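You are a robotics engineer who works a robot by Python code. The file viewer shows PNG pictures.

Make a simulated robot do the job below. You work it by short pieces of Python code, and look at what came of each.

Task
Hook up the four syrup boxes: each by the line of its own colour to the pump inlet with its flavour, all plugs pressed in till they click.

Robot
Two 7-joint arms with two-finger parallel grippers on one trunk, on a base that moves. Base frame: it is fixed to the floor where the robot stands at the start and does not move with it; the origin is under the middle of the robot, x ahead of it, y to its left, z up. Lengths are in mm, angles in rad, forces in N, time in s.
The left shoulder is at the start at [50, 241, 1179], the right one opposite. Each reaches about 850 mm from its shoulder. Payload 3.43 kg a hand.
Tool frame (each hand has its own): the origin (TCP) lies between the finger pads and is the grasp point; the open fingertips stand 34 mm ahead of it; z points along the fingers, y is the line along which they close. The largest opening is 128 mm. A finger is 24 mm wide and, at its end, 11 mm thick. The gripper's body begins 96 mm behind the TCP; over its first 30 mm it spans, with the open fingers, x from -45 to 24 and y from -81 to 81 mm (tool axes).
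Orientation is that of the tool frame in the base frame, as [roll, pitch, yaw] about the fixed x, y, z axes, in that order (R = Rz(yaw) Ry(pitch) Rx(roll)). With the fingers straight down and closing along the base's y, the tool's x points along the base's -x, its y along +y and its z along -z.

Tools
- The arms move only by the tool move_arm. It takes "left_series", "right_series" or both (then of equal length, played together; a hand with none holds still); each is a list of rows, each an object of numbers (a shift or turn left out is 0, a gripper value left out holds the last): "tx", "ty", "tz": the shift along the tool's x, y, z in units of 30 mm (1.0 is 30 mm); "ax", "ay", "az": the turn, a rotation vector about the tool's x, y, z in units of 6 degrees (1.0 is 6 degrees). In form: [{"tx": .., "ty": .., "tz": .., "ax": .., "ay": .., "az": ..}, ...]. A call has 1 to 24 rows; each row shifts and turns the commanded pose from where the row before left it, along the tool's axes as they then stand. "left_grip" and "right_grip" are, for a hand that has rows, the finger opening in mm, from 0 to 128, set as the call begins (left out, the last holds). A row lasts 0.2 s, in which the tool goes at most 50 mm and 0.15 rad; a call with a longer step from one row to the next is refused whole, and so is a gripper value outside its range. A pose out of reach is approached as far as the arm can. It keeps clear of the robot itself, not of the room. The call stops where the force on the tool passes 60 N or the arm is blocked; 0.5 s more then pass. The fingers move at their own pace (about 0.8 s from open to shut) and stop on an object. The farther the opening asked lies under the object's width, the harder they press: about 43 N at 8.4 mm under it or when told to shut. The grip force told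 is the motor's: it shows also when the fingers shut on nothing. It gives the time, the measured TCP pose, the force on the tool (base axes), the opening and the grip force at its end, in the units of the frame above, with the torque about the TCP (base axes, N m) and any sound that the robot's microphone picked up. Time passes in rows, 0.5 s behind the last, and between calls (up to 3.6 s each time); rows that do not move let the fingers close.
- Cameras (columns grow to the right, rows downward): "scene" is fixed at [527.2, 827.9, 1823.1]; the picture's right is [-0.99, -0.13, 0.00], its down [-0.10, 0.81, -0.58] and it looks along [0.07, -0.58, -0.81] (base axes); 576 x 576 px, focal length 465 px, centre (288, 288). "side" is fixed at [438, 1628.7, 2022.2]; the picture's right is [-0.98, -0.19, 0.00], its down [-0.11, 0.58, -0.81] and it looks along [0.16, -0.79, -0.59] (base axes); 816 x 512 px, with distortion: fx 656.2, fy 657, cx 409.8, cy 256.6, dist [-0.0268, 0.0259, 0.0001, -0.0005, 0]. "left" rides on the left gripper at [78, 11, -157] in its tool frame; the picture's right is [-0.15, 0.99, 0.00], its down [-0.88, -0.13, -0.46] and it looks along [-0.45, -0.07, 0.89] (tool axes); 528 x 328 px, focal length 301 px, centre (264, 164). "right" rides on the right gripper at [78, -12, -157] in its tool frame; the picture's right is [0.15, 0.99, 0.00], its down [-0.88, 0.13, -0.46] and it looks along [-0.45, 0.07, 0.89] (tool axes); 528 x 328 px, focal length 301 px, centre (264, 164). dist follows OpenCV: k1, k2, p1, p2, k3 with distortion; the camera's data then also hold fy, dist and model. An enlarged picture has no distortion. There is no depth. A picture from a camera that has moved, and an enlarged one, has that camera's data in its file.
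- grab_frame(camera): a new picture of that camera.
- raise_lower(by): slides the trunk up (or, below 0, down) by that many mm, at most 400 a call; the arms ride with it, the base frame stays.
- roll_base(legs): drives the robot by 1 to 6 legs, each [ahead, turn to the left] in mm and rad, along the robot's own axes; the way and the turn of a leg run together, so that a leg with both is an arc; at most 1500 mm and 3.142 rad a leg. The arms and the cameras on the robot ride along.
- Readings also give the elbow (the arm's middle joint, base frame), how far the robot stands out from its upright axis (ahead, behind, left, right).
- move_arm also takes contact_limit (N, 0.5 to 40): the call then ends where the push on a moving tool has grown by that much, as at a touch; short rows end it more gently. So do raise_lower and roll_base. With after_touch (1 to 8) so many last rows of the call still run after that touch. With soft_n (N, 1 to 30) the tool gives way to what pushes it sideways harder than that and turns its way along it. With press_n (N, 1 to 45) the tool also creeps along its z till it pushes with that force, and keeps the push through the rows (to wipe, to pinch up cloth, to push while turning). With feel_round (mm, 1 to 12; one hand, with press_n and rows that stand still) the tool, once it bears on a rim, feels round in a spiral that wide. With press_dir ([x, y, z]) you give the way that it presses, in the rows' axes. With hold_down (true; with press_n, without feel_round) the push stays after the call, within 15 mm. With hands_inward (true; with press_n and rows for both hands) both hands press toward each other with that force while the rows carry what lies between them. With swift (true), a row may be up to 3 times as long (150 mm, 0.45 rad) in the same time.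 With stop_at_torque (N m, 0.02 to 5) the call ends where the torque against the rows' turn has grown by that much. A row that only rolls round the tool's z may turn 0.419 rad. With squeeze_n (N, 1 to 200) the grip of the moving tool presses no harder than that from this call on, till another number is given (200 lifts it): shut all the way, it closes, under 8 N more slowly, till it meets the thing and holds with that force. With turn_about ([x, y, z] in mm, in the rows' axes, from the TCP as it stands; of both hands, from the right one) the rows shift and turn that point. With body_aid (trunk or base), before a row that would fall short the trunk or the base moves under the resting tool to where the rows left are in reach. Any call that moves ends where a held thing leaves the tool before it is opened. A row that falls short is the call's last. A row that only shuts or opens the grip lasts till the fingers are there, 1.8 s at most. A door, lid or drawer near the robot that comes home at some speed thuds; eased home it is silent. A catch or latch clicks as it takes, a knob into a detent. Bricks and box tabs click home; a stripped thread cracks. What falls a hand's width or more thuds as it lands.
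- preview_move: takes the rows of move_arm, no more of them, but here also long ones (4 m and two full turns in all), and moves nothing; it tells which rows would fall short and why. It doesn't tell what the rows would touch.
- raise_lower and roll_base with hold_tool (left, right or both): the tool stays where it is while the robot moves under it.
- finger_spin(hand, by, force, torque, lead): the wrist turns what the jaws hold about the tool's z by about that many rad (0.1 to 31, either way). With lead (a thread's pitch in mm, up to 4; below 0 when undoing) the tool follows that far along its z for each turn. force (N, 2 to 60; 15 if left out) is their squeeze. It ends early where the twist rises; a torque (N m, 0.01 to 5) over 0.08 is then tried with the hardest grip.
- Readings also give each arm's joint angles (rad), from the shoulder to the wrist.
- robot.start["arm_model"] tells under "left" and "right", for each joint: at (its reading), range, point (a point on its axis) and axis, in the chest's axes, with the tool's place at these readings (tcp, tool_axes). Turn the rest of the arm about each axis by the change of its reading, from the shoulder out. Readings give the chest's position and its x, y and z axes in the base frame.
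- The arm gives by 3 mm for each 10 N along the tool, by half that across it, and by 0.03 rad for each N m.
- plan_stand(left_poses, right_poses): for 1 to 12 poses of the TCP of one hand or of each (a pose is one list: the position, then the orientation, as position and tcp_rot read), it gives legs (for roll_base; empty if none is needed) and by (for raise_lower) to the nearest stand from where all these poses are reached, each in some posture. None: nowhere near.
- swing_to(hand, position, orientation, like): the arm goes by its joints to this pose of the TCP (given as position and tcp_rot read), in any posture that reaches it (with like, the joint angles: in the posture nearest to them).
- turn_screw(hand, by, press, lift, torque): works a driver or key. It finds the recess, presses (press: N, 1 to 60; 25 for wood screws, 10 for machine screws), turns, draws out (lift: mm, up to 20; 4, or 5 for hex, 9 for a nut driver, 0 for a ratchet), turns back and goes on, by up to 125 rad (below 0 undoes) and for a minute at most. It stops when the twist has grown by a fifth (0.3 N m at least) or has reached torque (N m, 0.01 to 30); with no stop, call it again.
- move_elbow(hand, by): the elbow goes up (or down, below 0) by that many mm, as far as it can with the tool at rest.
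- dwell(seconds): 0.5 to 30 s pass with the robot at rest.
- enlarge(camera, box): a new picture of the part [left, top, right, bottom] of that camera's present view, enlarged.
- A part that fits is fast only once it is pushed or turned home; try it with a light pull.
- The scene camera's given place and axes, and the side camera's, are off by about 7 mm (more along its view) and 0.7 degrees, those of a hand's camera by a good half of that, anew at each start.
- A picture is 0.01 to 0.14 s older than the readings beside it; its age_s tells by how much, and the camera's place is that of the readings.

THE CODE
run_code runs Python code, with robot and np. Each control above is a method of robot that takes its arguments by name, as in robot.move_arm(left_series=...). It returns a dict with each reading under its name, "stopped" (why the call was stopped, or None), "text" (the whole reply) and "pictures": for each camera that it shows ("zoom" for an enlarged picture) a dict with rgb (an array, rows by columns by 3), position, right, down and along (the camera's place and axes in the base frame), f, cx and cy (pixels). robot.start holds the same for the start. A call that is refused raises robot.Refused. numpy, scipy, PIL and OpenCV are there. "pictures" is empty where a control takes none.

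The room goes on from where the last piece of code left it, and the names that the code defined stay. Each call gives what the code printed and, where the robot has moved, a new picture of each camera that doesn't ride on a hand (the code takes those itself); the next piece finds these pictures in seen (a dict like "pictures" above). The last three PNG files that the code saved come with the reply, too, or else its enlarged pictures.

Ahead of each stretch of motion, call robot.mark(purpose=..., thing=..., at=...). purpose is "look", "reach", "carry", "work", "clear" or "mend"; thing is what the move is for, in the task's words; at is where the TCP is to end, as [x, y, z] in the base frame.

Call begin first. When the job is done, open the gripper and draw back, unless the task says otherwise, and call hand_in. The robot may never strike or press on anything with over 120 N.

Request:
begin()

```text
The code runs in /workdir/runs/start0.
time: 0.0
left_position: [213.1, 217.5, 1270.6]
left_tcp_rot: [-3.141, 0.001, -3.14]
left_ft_force: [0.7, -0.2, 0.0]
left_wrist_torque: [0.0, -0.01, -0.02]
left_gripper_width: 128.1
left_gripper_force: 0.1
left_joint angles: [-0.089, 2.285, 1.115, 1.99, -0.449, 1.89, -2.04]
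left_elbow: [78.1, 464.6, 1395.5]
right_position: [372.3, 2.0, 1176.2]
right_tcp_rot: [-3.141, 0.001, 3.141]
right_ft_force: [-0.5, 0.6, -0.7]
right_wrist_torque: [0.0, -0.02, 0.02]
right_gripper_width: 128.1
right_gripper_force: 0.1
right_joint angles: [1.901, 0.148, -1.196, 1.536, -1.23, 1.984, -1.62]
right_elbow: [341.5, -268.3, 1285.7]
trunk travel left (down, up): [-350.0, 51.0]
robot x, y, heading: [3.7, 2.3, -0.002]
stands out: [418.0, 280.0, 533.0, 332.0]
chest position: [-0.2, -1.4, 1178.6]
chest axes: [[1.0, 0.0, 0.0], [0.0, 1.0, 0.0], [0.0, 0.0, 1.0]]
at 0 s; pictures: scene, side
```

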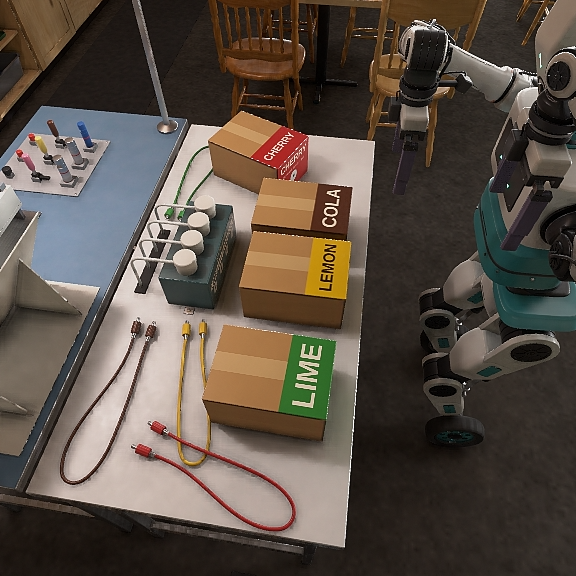

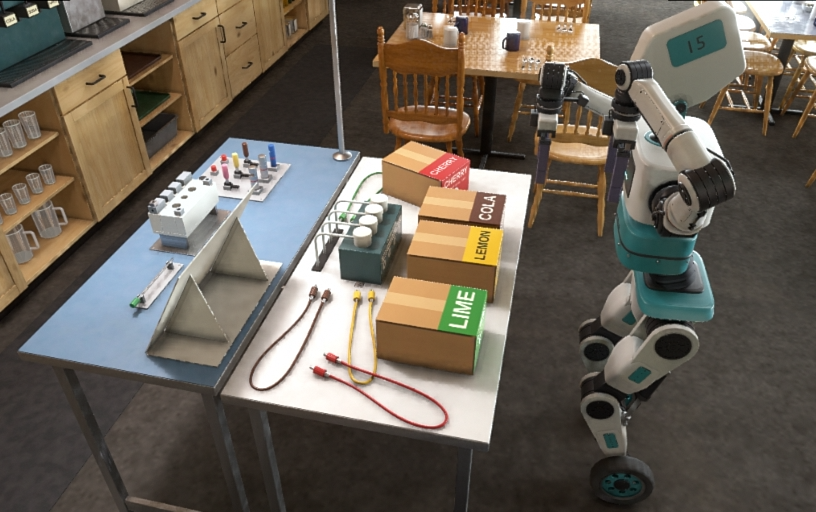

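```python
from PIL import Image
import json
print(robot.start.keys())
print(robot.start['arm_model'])
def save(p,name,scale=1):
    im=Image.fromarray(p['rgb'])
    if scale!=1: im=im.resize((int(im.width*scale),int(im.height*scale)),Image.LANCZOS)
    im.save(name)
r=robot.grab_frame(camera='left'); print(r['pictures'].keys()); L0=r['pictures']['left']; save(L0,'l.png',2)
r=robot.grab_frame(camera='right'); R0=r['pictures']['right']; save(R0,'r.png',2)
r=robot.enlarge(camera='scene',box=[120,100,370,350]); save(r['pictures']['zoom'],'z.png')
print({k:v for k,v in r['pictures']['zoom'].items() if k!='rgb'}, r['pictures']['zoom']['rgb'].shape)
print({k:v for k,v in L0.items() if k!='rgb'})
```

```text
dict_keys(['stopped', 'text', 'time', 'left_position', 'left_tcp_rot', 'left_ft_force', 'left_wrist_torque', 'left_gripper_width', 'left_gripper_force', 'left_joint angles', 'left_elbow', 'right_position', 'right_tcp_rot', 'right_ft_force', 'right_wrist_torque', 'right_gripper_width', 'right_gripper_force', 'right_joint angles', 'right_elbow', 'trunk travel left (down, up)', 'robot x, y, heading', 'stands out', 'chest position', 'chest axes', 'pictures', 'arm_model'])
{'left': {'at': [-0.08971, 2.28446, 1.11596, 1.99055, -0.44838, 1.89037, -2.04081], 'range': [[-1.15192, 2.96706], [-0.40143, 2.56563], [-2.56563, 2.56563], [0.03491, 2.51327], [-2.86234, 2.86234], [-2.00713, 2.00713], [-3.00197, 3.00197]], 'point': [[50.0, 176.8, 0.0], [50.0, 241.2, 0.0], [55.5, 311.5, 60.6], [78.2, 463.7, 214.9], [124.7, 391.6, 262.3], [212.6, 219.2, 326.8], [212.7, 219.1, 271.8]], 'axis': [[0.0, -1.0, 0.0], [0.996, 0.0, -0.0896], [-0.0587, -0.7559, -0.652], [0.865, 0.2875, -0.4112], [-0.4312, 0.8451, -0.316], [0.8908, 0.4545, 0.0001], [-0.001, 0.0018, 1.0]], 'slides': [False, False, False,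 False, False, False, False], 'tcp': [212.9, 218.8, 90.8], 'tool_axes': [[-1.0, -0.0017, -0.001], [-0.0017, 1.0, -0.0018], [0.001, -0.0018, -1.0]]}, 'right': {'at': [1.89997, 0.148, -1.19503, 1.53589, -1.23046, 1.98426, -1.61932], 'range': [[-1.15192, 2.96706], [-0.40143, 2.56563], [-2.56563, 2.56563], [0.03491, 2.51327], [-2.86234, 2.86234], [-2.00713, 2.00713], [-3.00197, 3.00197]], 'point': [[50.0, -176.7, 0.0], [50.0, -241.1, 0.0], [137.0, -254.9, 29.7], [340.4, -268.5, 106.9], [363.3, -184.3, 151.7], [372.3, 2.2, 233.8], [372.3, 2.3, 178.8]], 'axis': [[0.0, -1.0, 0.0], [0.3232, 0.0, -0.9463], [0.936, -0.1475, 0.3197], [-0.3519, -0.3629, 0.8628], [0.044, 0.9144, 0.4025], [-0.9988, 0.0481, -0.0003], [0.0003, 0.0008, -1.0]], 'slides': [False, False, False, False, False, False, False], 'tcp': [372.3, 2.4, -2.2], 'tool_axes': [[-1.0, -0.0004, -0.0003], [-0.0004, 1.0, 0.0008], [0.0003, 0.0008, -1.0]]}}
dict_keys(['left'])
{'position': array([ 527.2,  827.9, 1823.1]), 'right': array([-0.9917, -0.1283,  0.    ]), 'down': array([-0.1043,  0.8061, -0.5826]), 'along': array([ 0.0748, -0.5778, -0.8128]), 'f': 1070.6, 'cx': 387.1, 'cy': 433.2, 'age_s': 0.049} (576, 576, 3)
{'position': array([ 135.2,  228.7, 1425.2]), 'right': array([ 0.1447,  0.9895, -0.0013]), 'down': array([ 0.8807, -0.1282,  0.456 ]), 'along': array([ 0.451 , -0.0671, -0.89  ]), 'f': 301.4, 'cx': 264.0, 'cy': 164.0, 'age_s': 0.028}
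at 0 s; pictures: l.png, r.png, z.png
```

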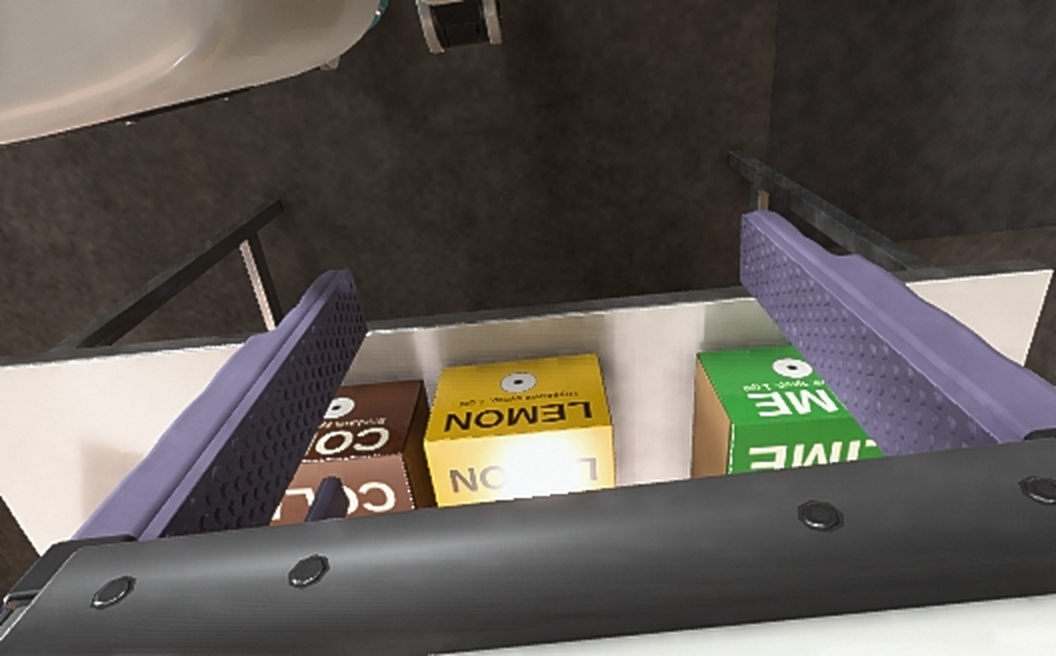

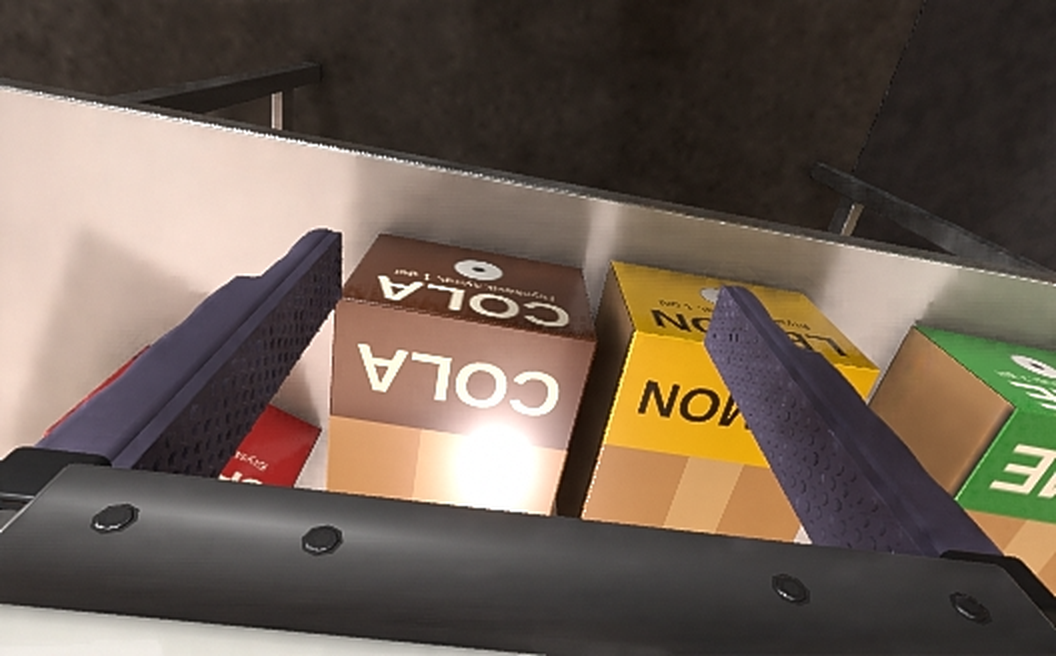

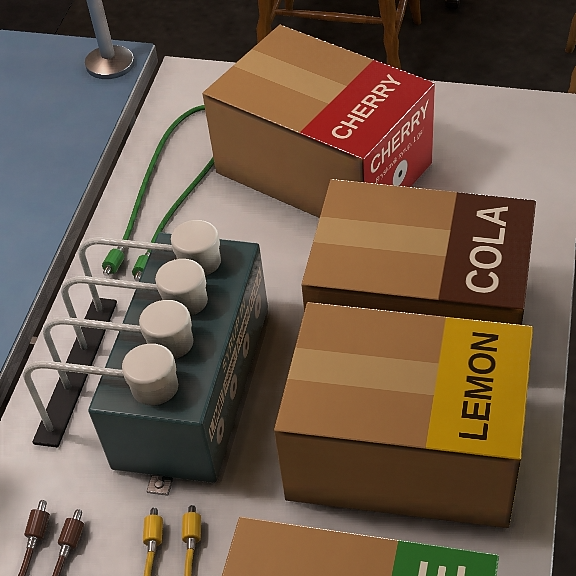

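```python
def zoom(cam,box,name):
    p=robot.enlarge(camera=cam,box=box)['pictures']['zoom']; save(p,name); return p
Z1=zoom('scene',[160,210,260,310],'z1.png')
Z2=zoom('scene',[120,295,220,395],'z2.png')
Z3=zoom('side',[330,190,430,290],'z3.png')
```

```text
at 0 s; pictures: z1.png, z2.png, z3.png
```

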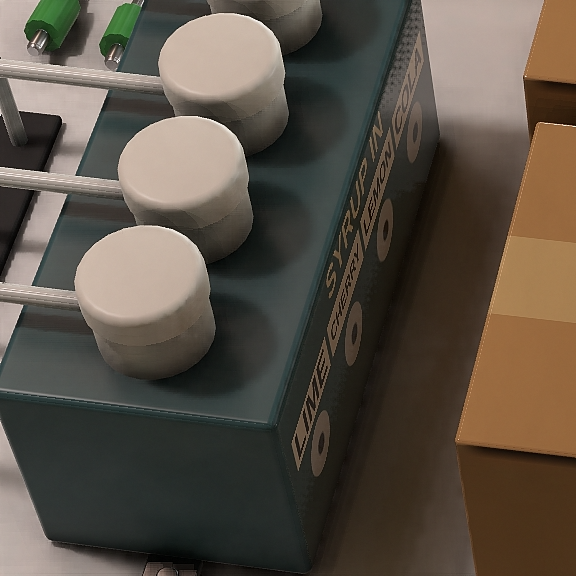

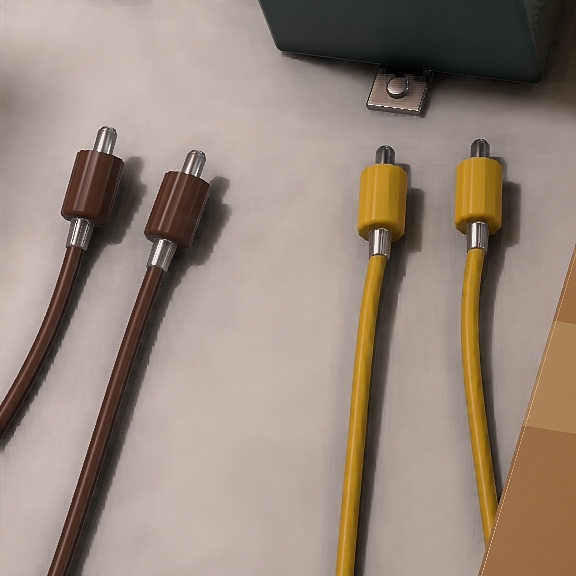

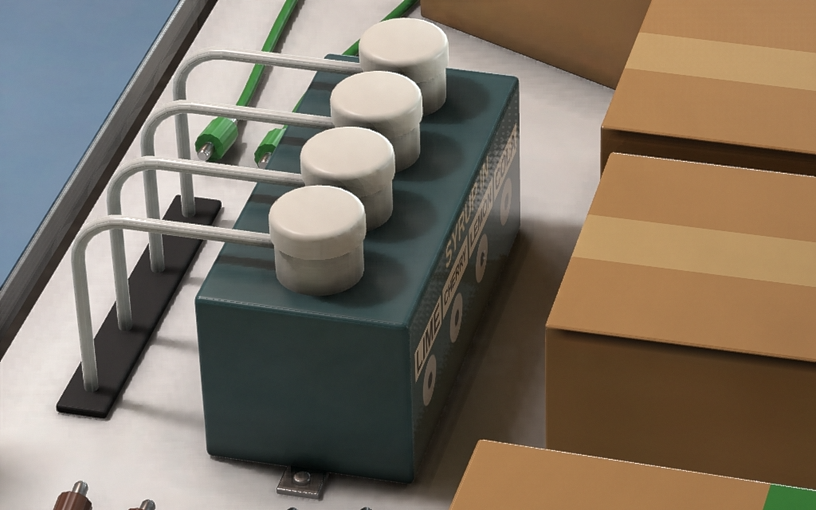

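```python
def ray(p,u,v):
    d=np.array(p['along'])+np.array(p['right'])*(u-p['cx'])/p['f']+np.array(p['down'])*(v-p['cy'])/p['f']
    return np.array(p['position'],float), d/np.linalg.norm(d)
def onz(p,u,v,z):
    o,d=ray(p,u,v); return o+d*(z-o[2])/d[2]
def onplane(p,u,v,P,n):
    o,d=ray(p,u,v); n=np.array(n,float); return o+d*(np.dot(np.array(P)-o,n))/np.dot(d,n)
def tri(*obs):
    A=np.zeros((3,3));b=np.zeros(3);rs=[]
    for p,u,v in obs:
        o,d=ray(p,u,v);M=np.eye(3)-np.outer(d,d);A+=M;b+=M@o;rs.append((o,M))
    X=np.linalg.solve(A,b)
    return X,[round(float(np.linalg.norm(M@(X-o))),1) for o,M in rs]
def proj(p,X):
    d=np.array(X,float)-np.array(p['position']);z=d@np.array(p['along'])
    return np.array([p['cx']+p['f']*(d@np.array(p['right']))/z,p['cy']+p['f']*(d@np.array(p['down']))/z])
np.set_printoptions(precision=1,suppress=True)
print({k:v for k,v in robot.start['pictures']['side'].items() if k!='rgb'})
Z4=zoom('side',[290,270,400,390],'z4.png')
Z5=zoom('scene',[120,405,200,485],'z5.png')
Z6=zoom('scene',[140,130,240,230],'z6.png')
print(Z4['rgb'].shape,Z3['rgb'].shape)
```

```text
{'position': array([ 438. , 1628.7, 2022.2]), 'right': array([-1. , -0.2,  0. ]), 'down': array([-0.1,  0.6, -0.8]), 'along': array([ 0.2, -0.8, -0.6]), 'f': 656.2, 'cx': 409.8, 'cy': 256.6, 'fy': 657.0, 'dist': array([-0.,  0.,  0., -0.,  0.]), 'model': 'radial', 'age_s': 0.035}
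(510, 816, 3) (510, 816, 3)
at 0 s; pictures: z4.png, z5.png, z6.png
```

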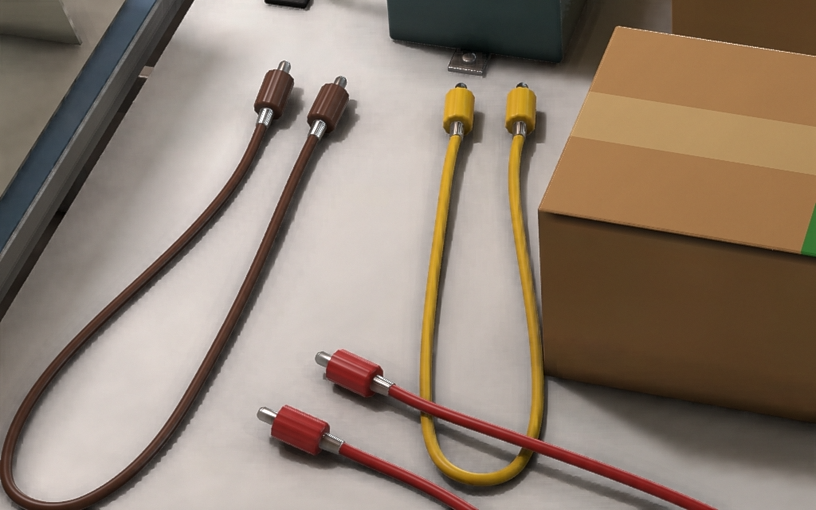

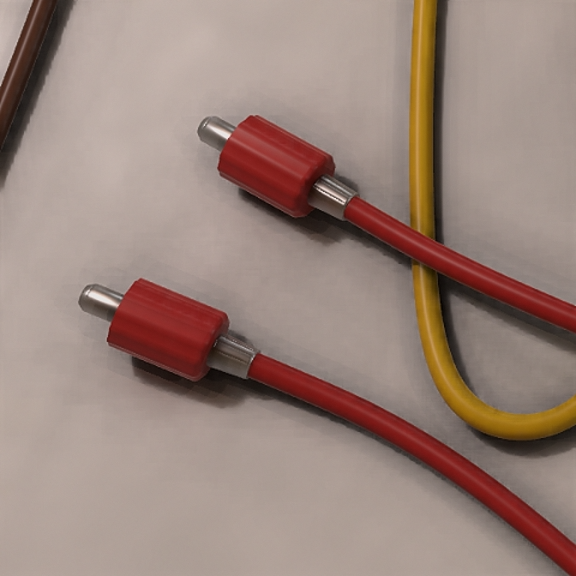

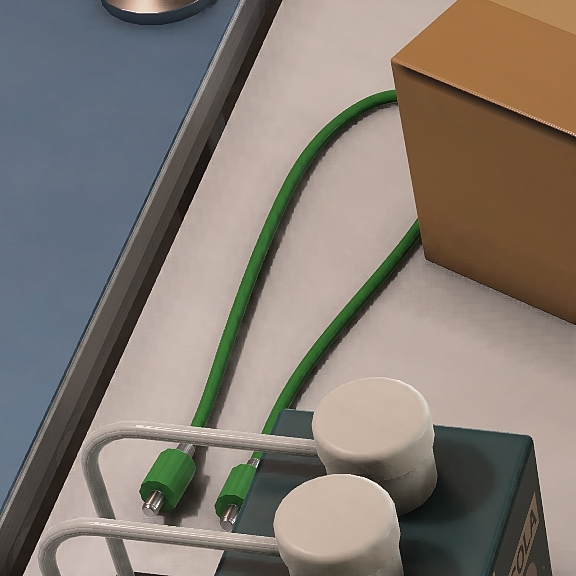

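```python
ZA=zoom('scene',[190,210,370,450],'z4.png')
ZB=zoom('side',[360,215,530,385],'z5.png')
ZC=zoom('side',[330,125,530,245],'z6.png')
print(ZA['rgb'].shape,ZB['rgb'].shape)
```

```text
(576, 576, 3) (510, 816, 3)
at 0 s; pictures: z4.png, z5.png, z6.png
```

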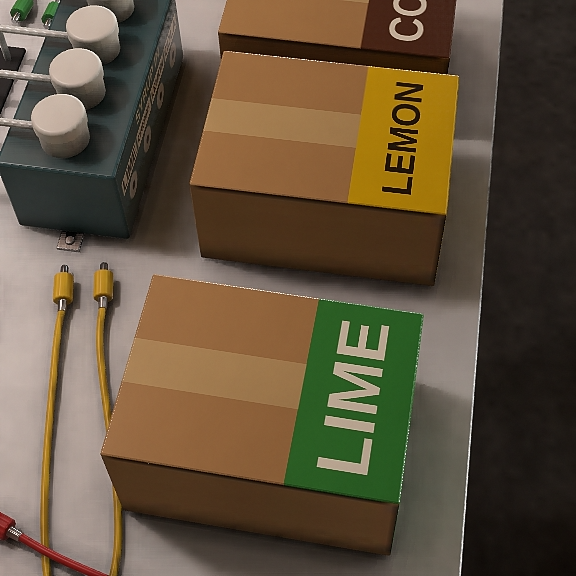

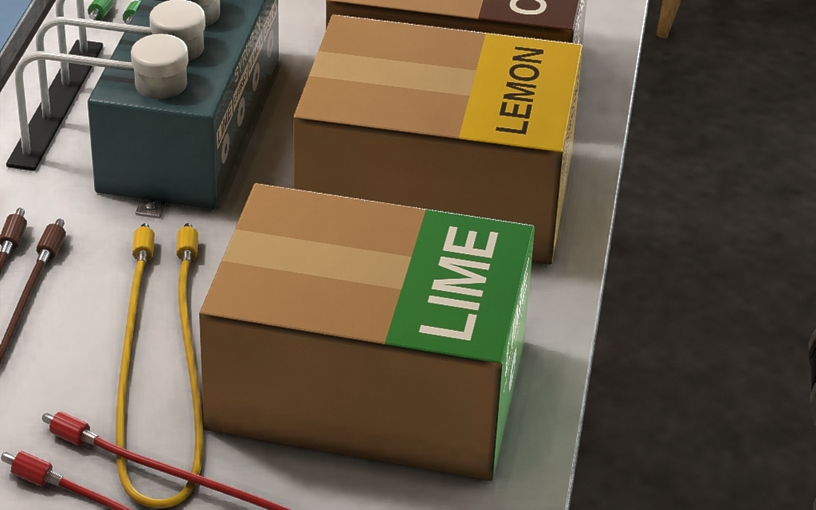

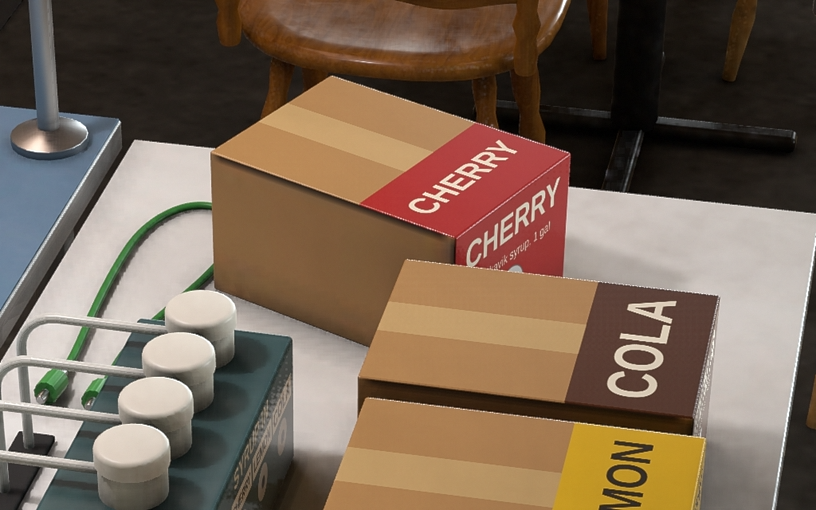

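```python
Z0=r['pictures']['zoom']
def T(n,*o):
    X,e=tri(*o); print(n,X,e); return X
# lime top corners
T('lime far-right',(ZA,154,275),(ZB,255,184))
T('lime near-right',(ZA,423,314),(ZB,534,226))
T('lime near-left',(ZA,400,502),(ZB,501,362))
T('lime far-left',(ZA,102,455),(ZB,201,314))
T('lime near-left bottom',(ZA,390,554),(ZB,492,479))
T('lemon far-right',(ZA,223,52),(ZB,332,15))
T('lemon near-right',(ZA,459,76),(ZB,582,44))
T('lemon near-left',(ZA,445,214),(ZB,562,151))
T('lemon far-left',(ZA,191,184),(ZB,294,117))
T('lemon near-left bottom',(ZA,435,284),(ZB,551,263))
T('cola far-right',(Z0,331,180),(ZC,406,260))
T('cola near-right',(Z0,536,200),(ZC,719,296))
T('cola near-left',(Z0,523,309),(ZC,694,418))
T('cola far-left',(Z0,303,287),(ZC,359,377))
T('cherry far-right',(Z0,282,27),(ZC,331,76))
T('cherry near-right',(Z0,434,84),(ZC,570,153))
T('cherry near-left',(Z0,363,158),(ZC,456,237))
T('cherry far-left',(Z0,204,94),(ZC,211,152))
T('pump top near-left',(Z1,277,427),(Z3,408,326))
T('pump bottom near-left',(Z1,308,573),(Z3,411,482))
T('pump top near-right',(Z0,259,243),(Z3,518,77))
T('pump top far-left',(Z0,90,404),(Z3,196,298))
T('in lime',(Z1,320,443),(Z3,430,386))
T('in cherry',(Z1,353,334),(Z3,456,318))
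T('in lemon',(Z1,385,230),(Z3,481,258))
T('in cola',(Z1,415,132),(Z3,506,200))
T('brownA tip',(Z2,108,128),(Z4,286,62))
T('brownB tip',(Z2,198,151),(Z4,342,77))
T('yelA tip',(Z2,385,147),(Z4,461,84))
T('yelB tip',(Z2,480,140),(Z4,522,84))
T('redA tip',(Z5,199,127),(Z4,316,358))
T('redB tip',(Z5,81,296),(Z4,258,413))
T('redA end',(Z5,351,207),(Z4,389,389))
T('redB end',(Z5,253,364),(Z4,341,447))
T('greenA tip',(Z6,150,508),(Z3,203,155))
T('cola port',(R0,479/2,269/2),(L0,339/2,407/2))
T('lemon port',(R0,714/2,295/2),(L0,518/2,382/2))
T('lime port',(R0,1033/2,365/2),(L0,791/2,369/2))
T('lemon near right bottom',(R0,612/2,262/2),(L0,441/2,368/2))
T('lemon near right top',(R0,634/2,330/2),(L0,424/2,440/2))
T('lime near right bottom',(R0,918/2,324/2),(L0,696/2,352/2))
T('lime near right top',(R0,1012/2,403/2),(L0,730/2,422/2))
```

```text
lime far-right [727.3 345.9 990.1] [3.2, 3.2]
lime near-right [490.9 354.6 989.4] [1.7, 1.7]
lime near-left [498.2 519.7 987.2] [2.9, 2.9]
lime far-left [734.7 511.2 986.5] [3.5, 3.5]
lime near-left bottom [498.  519.  858.7] [2.7, 2.7]
lemon far-right [709.6  87.8 998.3] [1.9, 1.9]
lemon near-right [473.8  88.8 997.1] [1.1, 1.1]
lemon near-left [477.7 251.1 992.2] [1.0, 1.0]
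lemon far-left [713.4 246.8 991.5] [3.2, 3.2]
lemon near-left bottom [476.4 246.7 861.7] [2.5, 2.5]
cola far-right [ 713.3  -98.9 1001.9] [1.8, 1.8]
cola near-right [ 479.3 -100.6  997. ] [0.8, 0.8]
cola near-left [484.3  64.4 995.4] [0.4, 0.4]
cola far-left [ 716.9   69.5 1002.9] [2.9, 2.9]
cherry far-right [ 821.  -365.6 1013.2] [3.8, 3.8]
cherry near-right [ 612.8 -277.6 1009.6] [0.2, 0.2]
cherry near-left [ 682.2 -141.  1001.7] [1.4, 1.4]
cherry far-left [ 893.2 -231.9 1003.8] [3.8, 3.8]
pump top near-left [790.3 235.2 972.3] [3.6, 3.6]
pump bottom near-left [791.8 234.9 865.8] [3.4, 3.4]
pump top near-right [783.4 -15.8 975.5] [2.7, 2.7]
pump top far-left [913.9 215.  958.7] [3.6, 3.6]
in lime [791.3 190.5 899.4] [2.5, 2.5]
in cherry [787.5 138.2 909.1] [3.0, 3.0]
in lemon [785.5  79.7 910.6] [3.1, 3.1]
in cola [782.7  23.6 914.3] [2.9, 2.9]
brownA tip [961.9 286.8 878.9] [4.4, 4.4]
brownB tip [922.5 291.7 876.5] [4.4, 4.4]
yelA tip [847.1 277.4 871.7] [3.9, 3.9]
yelB tip [808.6 268.8 871.1] [3.6, 3.6]
redA tip [867.7 529.4 864.6] [4.2, 4.2]
redB tip [884.9 582.1 869. ] [4.6, 4.6]
redA end [817.5 547.2 866.8] [5.2, 5.2]
redB end [833.1 592.8 863.4] [4.7, 4.7]
greenA tip [988.7 -41.  877.4] [3.7, 3.7]
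cola port [472.  -23.5 892.8] [2.4, 2.4]
lemon port [471.4 168.5 885.1] [0.7, 0.7]
lime port [490.2 448.6 895.6] [1.1, 1.1]
lemon near right bottom [463.   85.  855.5] [3.8, 3.8]
lemon near right top [464.2  84.5 980.2] [2.6, 2.6]
lime near right bottom [479.4 361.8 860.8] [3.2, 3.2]
lime near right top [484.  362.6 978.7] [1.5, 1.5]
at 0 s; pictures: none, as the robot has not moved
```

```python
S=robot.start['pictures']['scene']; SD=robot.start['pictures']['side']
for n,uv in dict(nl=(344,546),nr=(375,141),fr=(191,125),fl=(27,492)).items(): print(n,onz(S,*uv,862))
for uv in [(0,86),(520,182),(1050,268)]: print('edge R',onz(R0,uv[0]/2,uv[1]/2,858))
for uv in [(0,366),(520,320),(1050,270)]: print('edge L',onz(L0,uv[0]/2,uv[1]/2,858))
red=[(164,432),(185,441),(220,456),(255,473),(280,490),(293,508),(292,523),(280,529),(255,526),(230,511),(205,488),(180,468),(155,457)]
P=np.array([onz(S,*uv,866) for uv in red]); print(P, np.linalg.norm(np.diff(P,axis=0),axis=1).sum())
br=[(134,335),(128,356),(110,382),(85,415),(67,448),(62,472),(70,483),(85,477),(103,458),(120,420),(135,375),(147,340)]
P=np.array([onz(S,*uv,866) for uv in br]); print(P, np.linalg.norm(np.diff(P,axis=0),axis=1).sum())
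Zr=zoom('side',[500,60,816,510],'z1.png')
Zr2=zoom('scene',[380,130,576,460],'z2.png')
Zr3=zoom('scene',[180,100,300,220],'z3.png')
```

```text
nl [440.4 704.6 862. ]
nr [ 408.1 -482.3  862. ]
fr [1030.1 -489.1  862. ]
fl [1054.3  691.3  862. ]
edge R [ 396.4 -387.3  858. ]
edge R [410.6   0.5 858. ]
edge R [417.3 453.4 858. ]
edge L [ 385.6 -392.4  858. ]
edge L [412.1 179.  858. ]
edge L [433.4 715.3 858. ]
[[823.1 544.8 866. ]
 [775.2 557.4 866. ]
 [697.6 577.6 866. ]
 [622.2 600.9 866. ]
 [569.  625.7 866. ]
 [540.2 654.2 866. ]
 [538.9 679.9 866. ]
 [559.6 692.7 866. ]
 [606.3 693.7 866. ]
 [657.3 674.6 866. ]
 [713.5 640.8 866. ]
 [771.3 610.6 866. ]
 [826.7 596.3 866. ]] 647.1131971247904
[[ 958.6  329.7  866. ]
 [ 954.6  384.9  866. ]
 [ 973.1  451.9  866. ]
 [ 999.3  531.1  866. ]
 [1009.4  602.   866. ]
 [1000.3  647.9  866. ]
 [ 976.4  665.5  866. ]
 [ 951.7  651.1  866. ]
 [ 929.7  611.6  866. ]
 [ 922.2  532.   866. ]
 [ 923.6  428.6  866. ]
 [ 924.   338.8  866. ]] 703.3945535179411
at 0 s; pictures: z1.png, z2.png, z3.png
```

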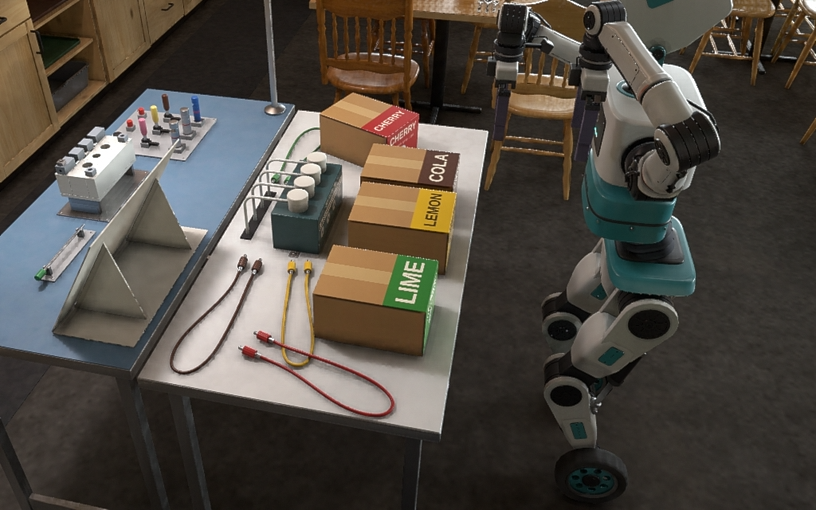

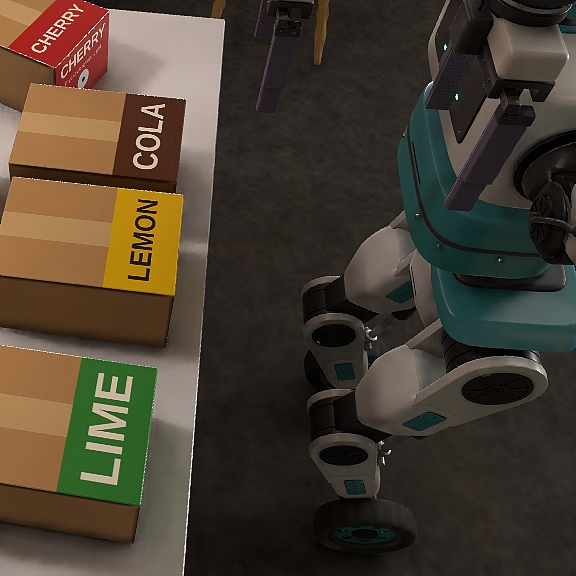

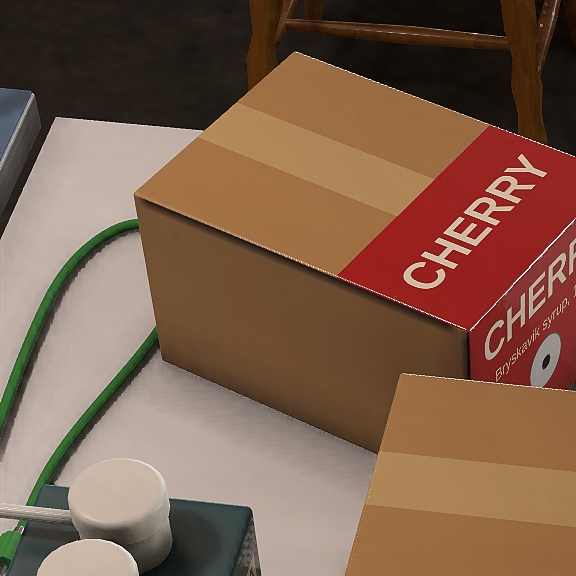

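```python
from scipy.spatial.transform import Rotation as Rot
def toolR(yaw_deg,tilt_deg=0):
    # heading h = direction the hand "faces" (camera is behind, on -h side); fingers lean forward toward h by tilt
    a=np.radians(yaw_deg);t=np.radians(tilt_deg)
    h=np.array([np.cos(a),np.sin(a),0]);up=np.array([0,0,1.])
    z=h*np.sin(t)-up*np.cos(t); y=np.cross(up,h); x=np.cross(y,z)
    return np.column_stack([x,y,z])
def rpy(R): return Rot.from_matrix(R).as_euler('xyz')
def pose(p,R): return [float(v) for v in p]+[float(v) for v in rpy(R)]
print(toolR(0))
tests={'redA':([843,538,897],toolR(-20)),'yelA':([845,298,897],toolR(-90)),'brownA':([965,308,897],toolR(-100)),'brownB':([928,312,897],toolR(-100)),
'greenA':([985,-62,897],toolR(80)),'pump190':([773,190,930],toolR(0)),'pump24':([773,24,930],toolR(0)),'lime':([470,440,915],toolR(0)),'cola':([455,-20,915],toolR(0)),'cherry':([630,-200,915],toolR(-27))}
for n,(p,R) in tests.items():
    for h in ('left','right'):
        try:
            r=robot.plan_stand(**{h+'_poses':[pose(p,R)]})
            print(n,h,r['text'][:300].replace('\n',' | '))
        except Exception as e: print(n,h,'ERR',e)
```

```text
[[-1.  0.  0.]
 [ 0.  1.  0.]
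 [ 0.  0. -1.]]
redA left legs: [[0.0, 1.03], [437.3, 0.0], [0.0, -1.553]] | by: 0.0
redA right legs: [[0.0, 1.25], [474.3, 0.0], [0.0, -0.202]] | by: 0.0
yelA left legs: [[0.0, 0.321], [237.2, 0.0], [0.0, -0.583]] | by: 0.0
yelA right legs: [[0.0, 0.983], [270.4, 0.0], [0.0, 0.065]] | by: 0.0
brownA left legs: [[0.0, 0.927], [375.0, 0.0], [0.0, -2.498]] | by: -100.0
brownA right legs: [[0.0, 0.785], [318.2, 0.0], [0.0, 0.785]] | by: -100.0
brownB left legs: [[0.0, 0.785], [318.2, 0.0], [0.0, -2.356]] | by: -100.0
brownB right legs: [[0.0, 0.588], [270.4, 0.0], [0.0, 0.983]] | by: -100.0
greenA left legs: [[0.0, -0.785], [1060.7, 0.0], [0.0, 0.785]] | by: 0.0
greenA right legs: [[0.0, -0.321], [237.2, 0.0], [0.0, 1.892]] | by: -100.0
pump190 left legs: [[225.0, 0.0], [0.0, -0.262]] | by: 0.0
pump190 right legs: [[0.0, 0.785], [318.2, 0.0], [0.0, -0.524]] | by: 0.0
pump24 left legs: [[225.0, 0.0], [0.0, -0.262]] | by: 0.0
pump24 right legs: [[0.0, 0.321], [237.2, 0.0], [0.0, -0.059]] | by: 0.0
lime left legs: [] | by: 0.0
lime right legs: [[0.0, 1.107], [335.4, 0.0], [0.0, -1.107]] | by: 0.0
cola left legs: [] | by: 0.0
cola right legs: [] | by: 0.0
cherry left legs: [[0.0, -0.983], [270.4, 0.0], [0.0, 0.983]] | by: 0.0
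cherry right legs: [[150.0, 0.0]] | by: 0.0
at 0 s; pictures: scene, side
```

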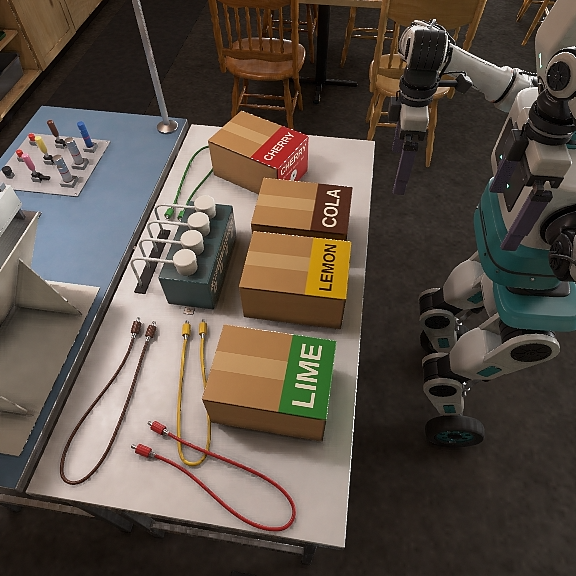

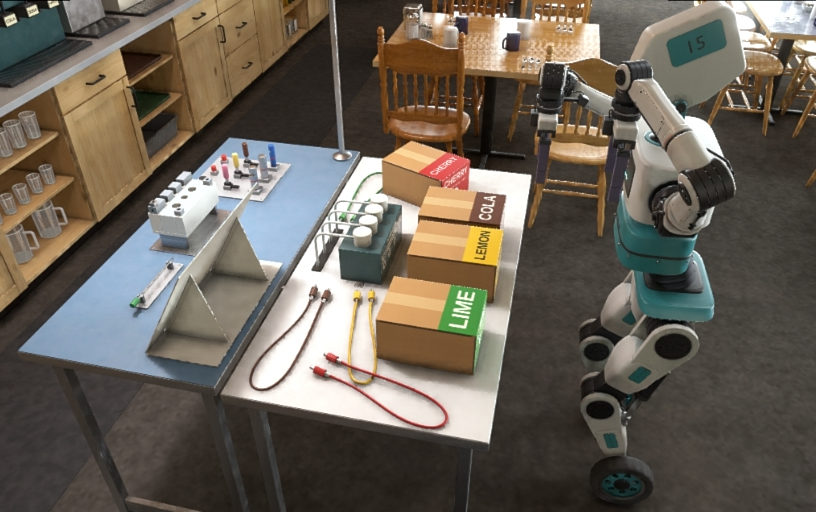

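```python
from scipy.optimize import least_squares
AM=robot.start['arm_model']
def rotv(a,t):
    a=np.array(a,float);a/=np.linalg.norm(a);K=np.array([[0,-a[2],a[1]],[a[2],0,-a[0]],[-a[1],a[0],0]])
    return np.eye(3)+np.sin(t)*K+(1-np.cos(t))*K@K
def fk(h,q,pts=False):
    m=AM[h];R=np.eye(3);t=np.zeros(3);P=[];A=[]
    for i in range(7):
        p=np.array(m['point'][i]);Ri=rotv(m['axis'][i],q[i]-m['at'][i])
        P.append(R@p+t);A.append(R@np.array(m['axis'][i]))
        t=R@(p-Ri@p)+t;R=R@Ri
    X=R@np.array(m['tcp'])+t;RR=R@np.array(m['tool_axes']).T
    return (X,RR,np.array(P),np.array(A)) if pts else (X,RR)
for h in ('left','right'):
    print(h,fk(h,AM[h]['at']))
    q=np.zeros(7); X,RR,P,A=fk(h,q,True); print(X,RR,P,A,sep='\n')
    for e in (0.035,0.2,0.4,0.6): 
        q[3]=e; X,RR,P,A=fk(h,q,True); print(e,np.linalg.norm(P[5]-P[1]))
# trunk features
for n,a,b in [('teal front-left low',(440,272),(592,224)),('hip plate front-left',(437,325),(606,262))]:
    print(n,tri((Zr2,*a),(Zr,*b)))
```

```text
left (array([212.9, 218.8,  90.8]), array([[-1., -0.,  0.],
       [-0.,  1., -0.],
       [-0., -0., -1.]]))
[  50.1  241.3 -845.9]
[[-1. -0. -0.]
 [-0.  1.  0.]
 [ 0.  0. -1.]]
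[[  50.   176.8    0. ]
 [  50.   241.2    0. ]
 [  50.   241.2  -93. ]
 [  70.1  241.3 -310. ]
 [  50.2  241.3 -405.9]
 [  50.1  241.3 -609.9]
 [  50.1  241.3 -664.9]]
[[ 0. -1.  0.]
 [ 1.  0. -0.]
 [-0. -0.  1.]
 [ 0. -1. -0.]
 [ 0.  0.  1.]
 [ 0. -1. -0.]
 [ 0. -0.  1.]]
0.035 610.5194111453807
0.2 610.8729623277062
0.4 605.7338811190181
0.6 594.54419508842
right (array([372.3,   2.4,  -2.2]), array([[-1., -0.,  0.],
       [-0.,  1.,  0.],
       [-0.,  0., -1.]]))
[  49.8 -241.3 -846. ]
[[-1. -0. -0.]
 [-0.  1. -0.]
 [ 0. -0. -1.]]
[[  50.  -176.7    0. ]
 [  50.  -241.1    0. ]
 [  50.  -241.2  -93. ]
 [  70.  -241.2 -310. ]
 [  50.  -241.2 -406. ]
 [  49.9 -241.2 -610. ]
 [  49.9 -241.2 -665. ]]
[[ 0. -1.  0.]
 [-1.  0.  0.]
 [-0. -0. -1.]
 [ 0. -1.  0.]
 [-0. -0. -1.]
 [ 0. -1.  0.]
 [-0. -0. -1.]]
0.035 610.6259787889875
0.2 610.9668540150119
0.4 605.8115573842643
0.6 594.6048767202822
teal front-left low (array([ 160.2,  197.6, 1024.1]), [0.9, 0.9])
hip plate front-left (array([114.7, 193.3, 911.5]), [7.7, 7.7])
at 0 s; pictures: none, as the robot has not moved
```

```python
STATE=dict(robot.start)
def cur(h):
    return np.array(STATE[h+'_position'],float), Rot.from_euler('xyz',STATE[h+'_tcp_rot']).as_matrix()
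def rowfrom(p0,R0,p1,R1):
    d=R0.T@(np.array(p1)-p0)/30.; w=Rot.from_matrix(R0.T@R1).as_rotvec()/np.radians(6)
    return dict(tx=float(d[0]),ty=float(d[1]),tz=float(d[2]),ax=float(w[0]),ay=float(w[1]),az=float(w[2]))
def prev(h,wps):
    p,R=cur(h);rows=[]
    for p1,R1 in wps:
        rows.append(rowfrom(p,R,p1,R1));p,R=np.array(p1,float),R1
    return robot.preview_move(**{h+'_series':rows})
r=prev('left',[([400,241,1100],toolR(0))]+[([x,241,930],toolR(0)) for x in range(450,720,20)])
print(r['text']);print(r.keys())
r=prev('left',[([400,241,1100],toolR(0))]+[([x,241,897],toolR(-90)) for x in range(450,720,20)])
print(r['text'])
```

```text
left hand would fall short: row 7, 8, 9, 10, 11, 12, 13, 14, 15 (row 7: joint 1, 2 at its end (1 is at the shoulder); short by 17.0 mm and 0.0 rad; no clear posture reaches the last pose from here; it does with the base 100.0 mm ahead and 0.0 to the left; it does with the tool turned by [0.0, -0.524, 0.0] rad about the base axes; with body_aid the robot looks for a place from which the rows are in reach)
dict_keys(['stopped', 'text', 'left hand would fall short', 'pictures'])
left hand would fall short: row 2, 3, 4, 5, 6, 7, 8, 9, 10, 11, 12, 13, 14, 15 (row 2: joint 1, 7 at its end (1 is at the shoulder); short by 96.0 mm and 0.733 rad; no clear posture reaches the last pose from here; it does with the base 100.0 mm ahead and 0.0 to the left; it does with the tool turned by [0.0, -0.524, 0.0] rad about the base axes; with body_aid the robot looks for a place from which the rows are in reach)
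at 0 s; pictures: scene, side
```

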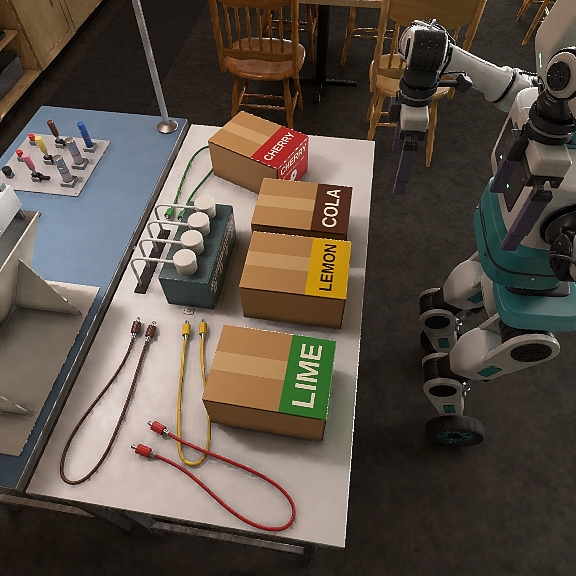

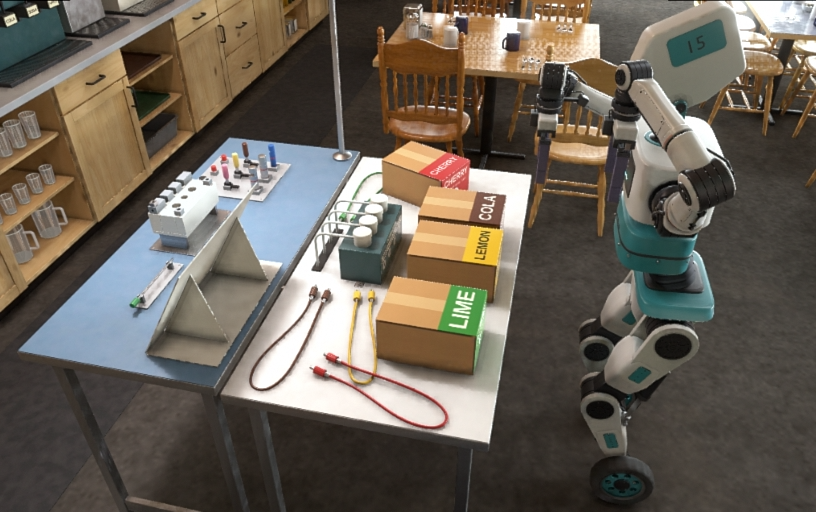

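```python
H1=zoom('scene',[450,190,576,400],'z1.png')
H2=zoom('side',[570,190,740,400],'z2.png')
print(proj(H1,[0,0,900]),proj(H2,[0,0,900]))
```

```text
[460.3 188.9] [444.2 166.2]
at 0 s; pictures: z1.png, z2.png
```

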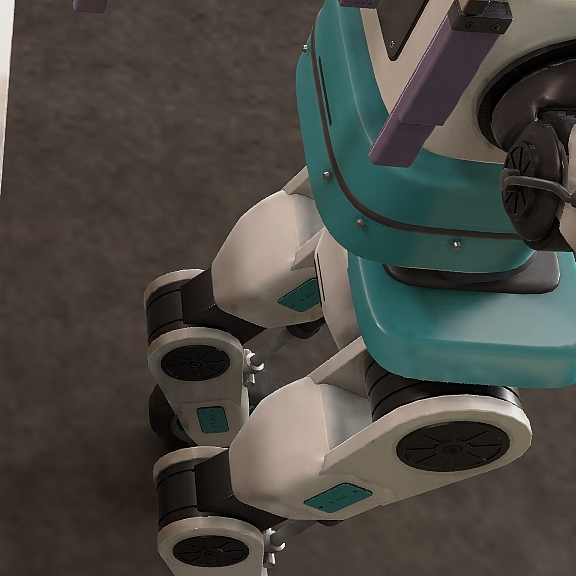

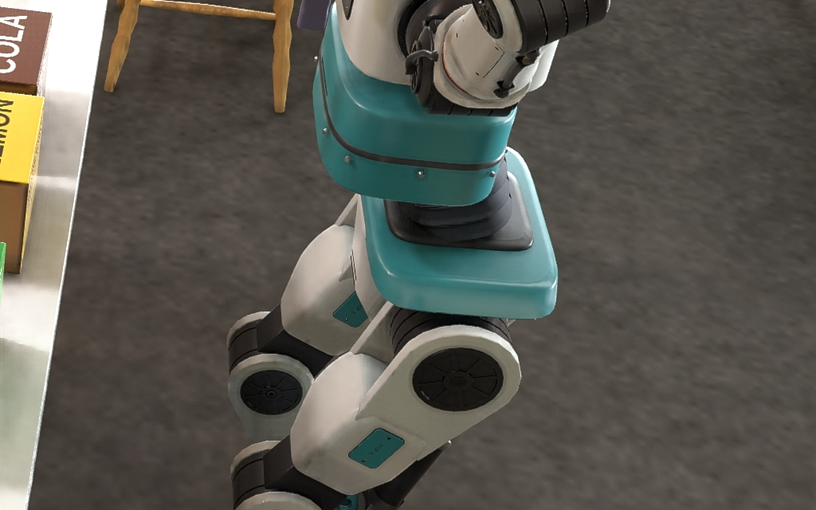

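```python
T('screw side',(H1,457,244),(H2,420,174))
T('screw corner',(H1,361,223),(H2,347,160))
T('screw front',(H1,327,175),(H2,325,131))
T('screw front r',(H1,305,48),(H2,316,58))
T('hip motor',(H1,452,449),(H2,458,380))
T('thigh plate',(H1,338,498),(H2,377,448))
T('right knee inner',(H1,196,363),(H2,271,392))
T('hip plate corner low',(H1,385,372),(H2,395,305))
T('hip plate mid low',(H1,470,385),(H2,465,314))
T('black pad corner',(H1,553,291),(H2,528,249))
T('black pad corner f',(H1,392,279),(H2,392,235))
T('wheel',(Zr2,366,533),(Zr,590,482))
T('knee',(Zr2,345,455),(Zr,570,396))
```

```text
screw side [ 56.9 129.2 975.5] [0.5, 0.5]
screw corner [133.4 117.  975.2] [1.0, 1.0]
screw front [155.6  68.5 977.6] [0.1, 0.1]
screw front r [158.1 -85.1 979. ] [0.5, 0.5]
hip motor [-35.1 176.1 723.7] [0.3, 0.3]
thigh plate [ 29.7 176.1 597.6] [1.1, 1.1]
right knee inner [116.5 -88.4 419.9] [2.3, 2.3]
hip plate corner low [ 48.8 143.3 796.1] [1.0, 1.0]
hip plate mid low [-26.4 149.6 800.2] [1.9, 1.9]
black pad corner [-101.5   58.8  836. ] [0.4, 0.4]
black pad corner f [ 53.6  72.8 845.4] [1.7, 1.7]
wheel [-18.5 185.6  77.3] [7.4, 7.4]
knee [104.1 161.7 407.3] [1.4, 1.4]
at 0 s; pictures: none, as the robot has not moved
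```

```python
G1=zoom('side',[515,55,605,205],'z1.png')
G2=zoom('scene',[375,70,505,200],'z2.png')
G3=zoom('right',[60,90,230,260],'z3.png')
from PIL import ImageDraw
p,R=cur('right')
im=Image.open('z2.png');d=ImageDraw.Draw(im)
for z in (34,0,-50,-96):
    for x in (-12,12):
        u,v=proj(G2,p+R@np.array([x,75,z])); d.ellipse([u-2,v-2,u+2,v+2],fill='red')
im.save('z2.png')
```

```text
at 0 s; pictures: z1.png, z3.png, z2.png
```

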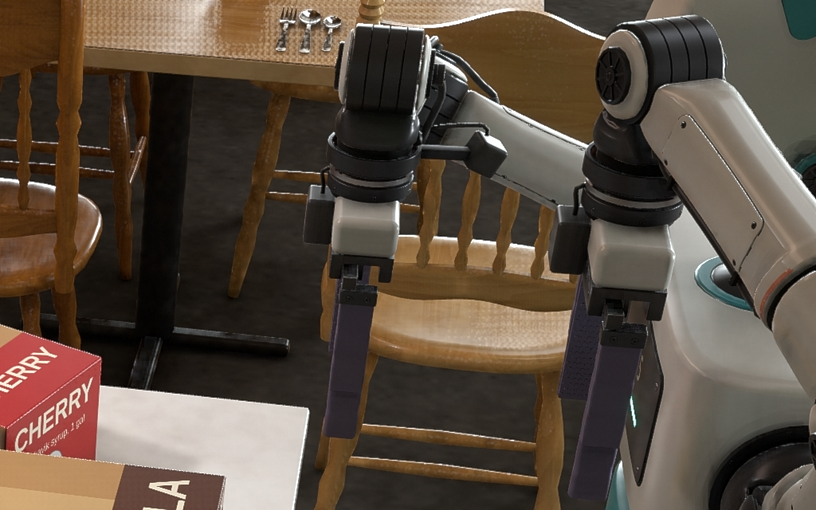

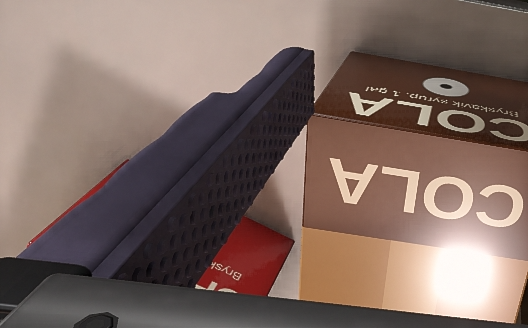

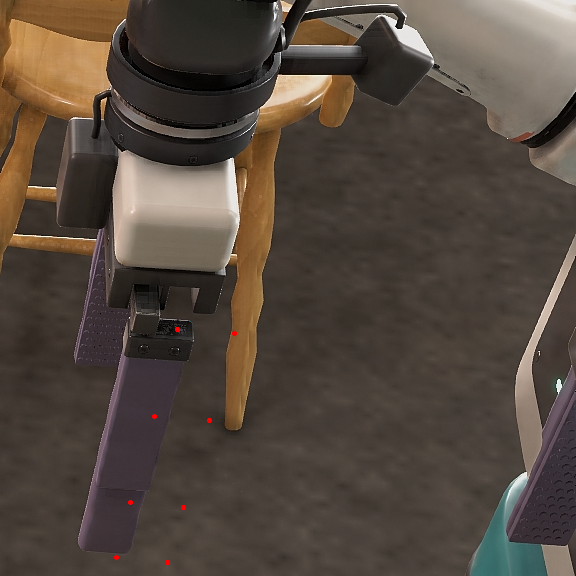

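```python
def Rz(a): return Rot.from_euler('z',a).as_matrix()
def virt(p,R,stand):
    xb,yb,hd=stand; M=Rz(-np.radians(hd))
    q=M@(np.array(p,float)-np.array([xb,yb,0]))
    return q,M@R
def vprev(stand,wps,h='left'):
    r=prev(h,[virt(p,toolR(y),stand) for p,y in wps]); print(r['text'][:700])
S1=(195,470,-90)
seq=[([700,330,1130],-95),([915,312,1000],-100),([915,312,893],-100),([915,312,1000],-90),([760,200,1080],-30),([745,24,1060],0),([745,24,930],0),([765,24,930],0),([765,24,1080],0),([950,308,1050],-100),([950,308,893],-100),([950,308,1100],-100),([650,100,1150],-40),([420,-20,1100],0),([430,-20,915],0),([455,-20,915],0),([440,-20,1080],0)]
vprev(S1,seq)
seq=[([700,330,1130],-95),([800,295,893],-90),([745,80,1060],0),([765,80,930],0),([765,80,1080],0),([835,295,1050],-90),([835,295,893],-90),([835,295,1100],-90),([650,200,1150],-40),([420,168,1100],0),([420,168,915],0),([450,168,915],0),([440,168,1080],0),([830,538,1050],-20),([830,538,893],-20),([850,587,893],-20),([850,587,1100],-20),([765,136,930],0)]
vprev(S1,seq)
S2=(195,150,-90)
seq=[([700,0,1130],-55),([600,-190,1060],-27),([620,-200,915],-27),([620,-200,1080],-27),([800,-62,1100],30),([935,-62,1050],80),([935,-62,893],80),([935,-62,1150],80),([765,190,1100],0),([765,190,930],0),([765,190,1100],0),([975,-62,1100],80),([975,-62,893],80)]
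vprev(S2,seq)
```

```text
left hand would fall short: row 1, 2, 3, 4, 5, 10, 11, 12, 13 (row 1: joint 6, 7 at its end (1 is at the shoulder); short by 55.0 mm and 0.017 rad; another posture of the arm reaches the last pose; with body_aid the robot looks for a place from which the rows are in reach)
Traceback (most recent call last):
  File "code13", line 13, in <module>
    vprev(S1,seq)
    ~~~~~^^^^^^^^
  File "code13", line 8, in vprev
    r=prev(h,[virt(p,toolR(y),stand) for p,y in wps]); print(r['text'][:700])
  File "code9", line 12, in prev
    return robot.preview_move(**{h+'_series':rows})
           ~~~~~~~~~~~~~~~~~~^^^^^^^^^^^^^^^^^^^^^^
Refused: row 18 goes too far
at 0 s; pictures: scene, side
```

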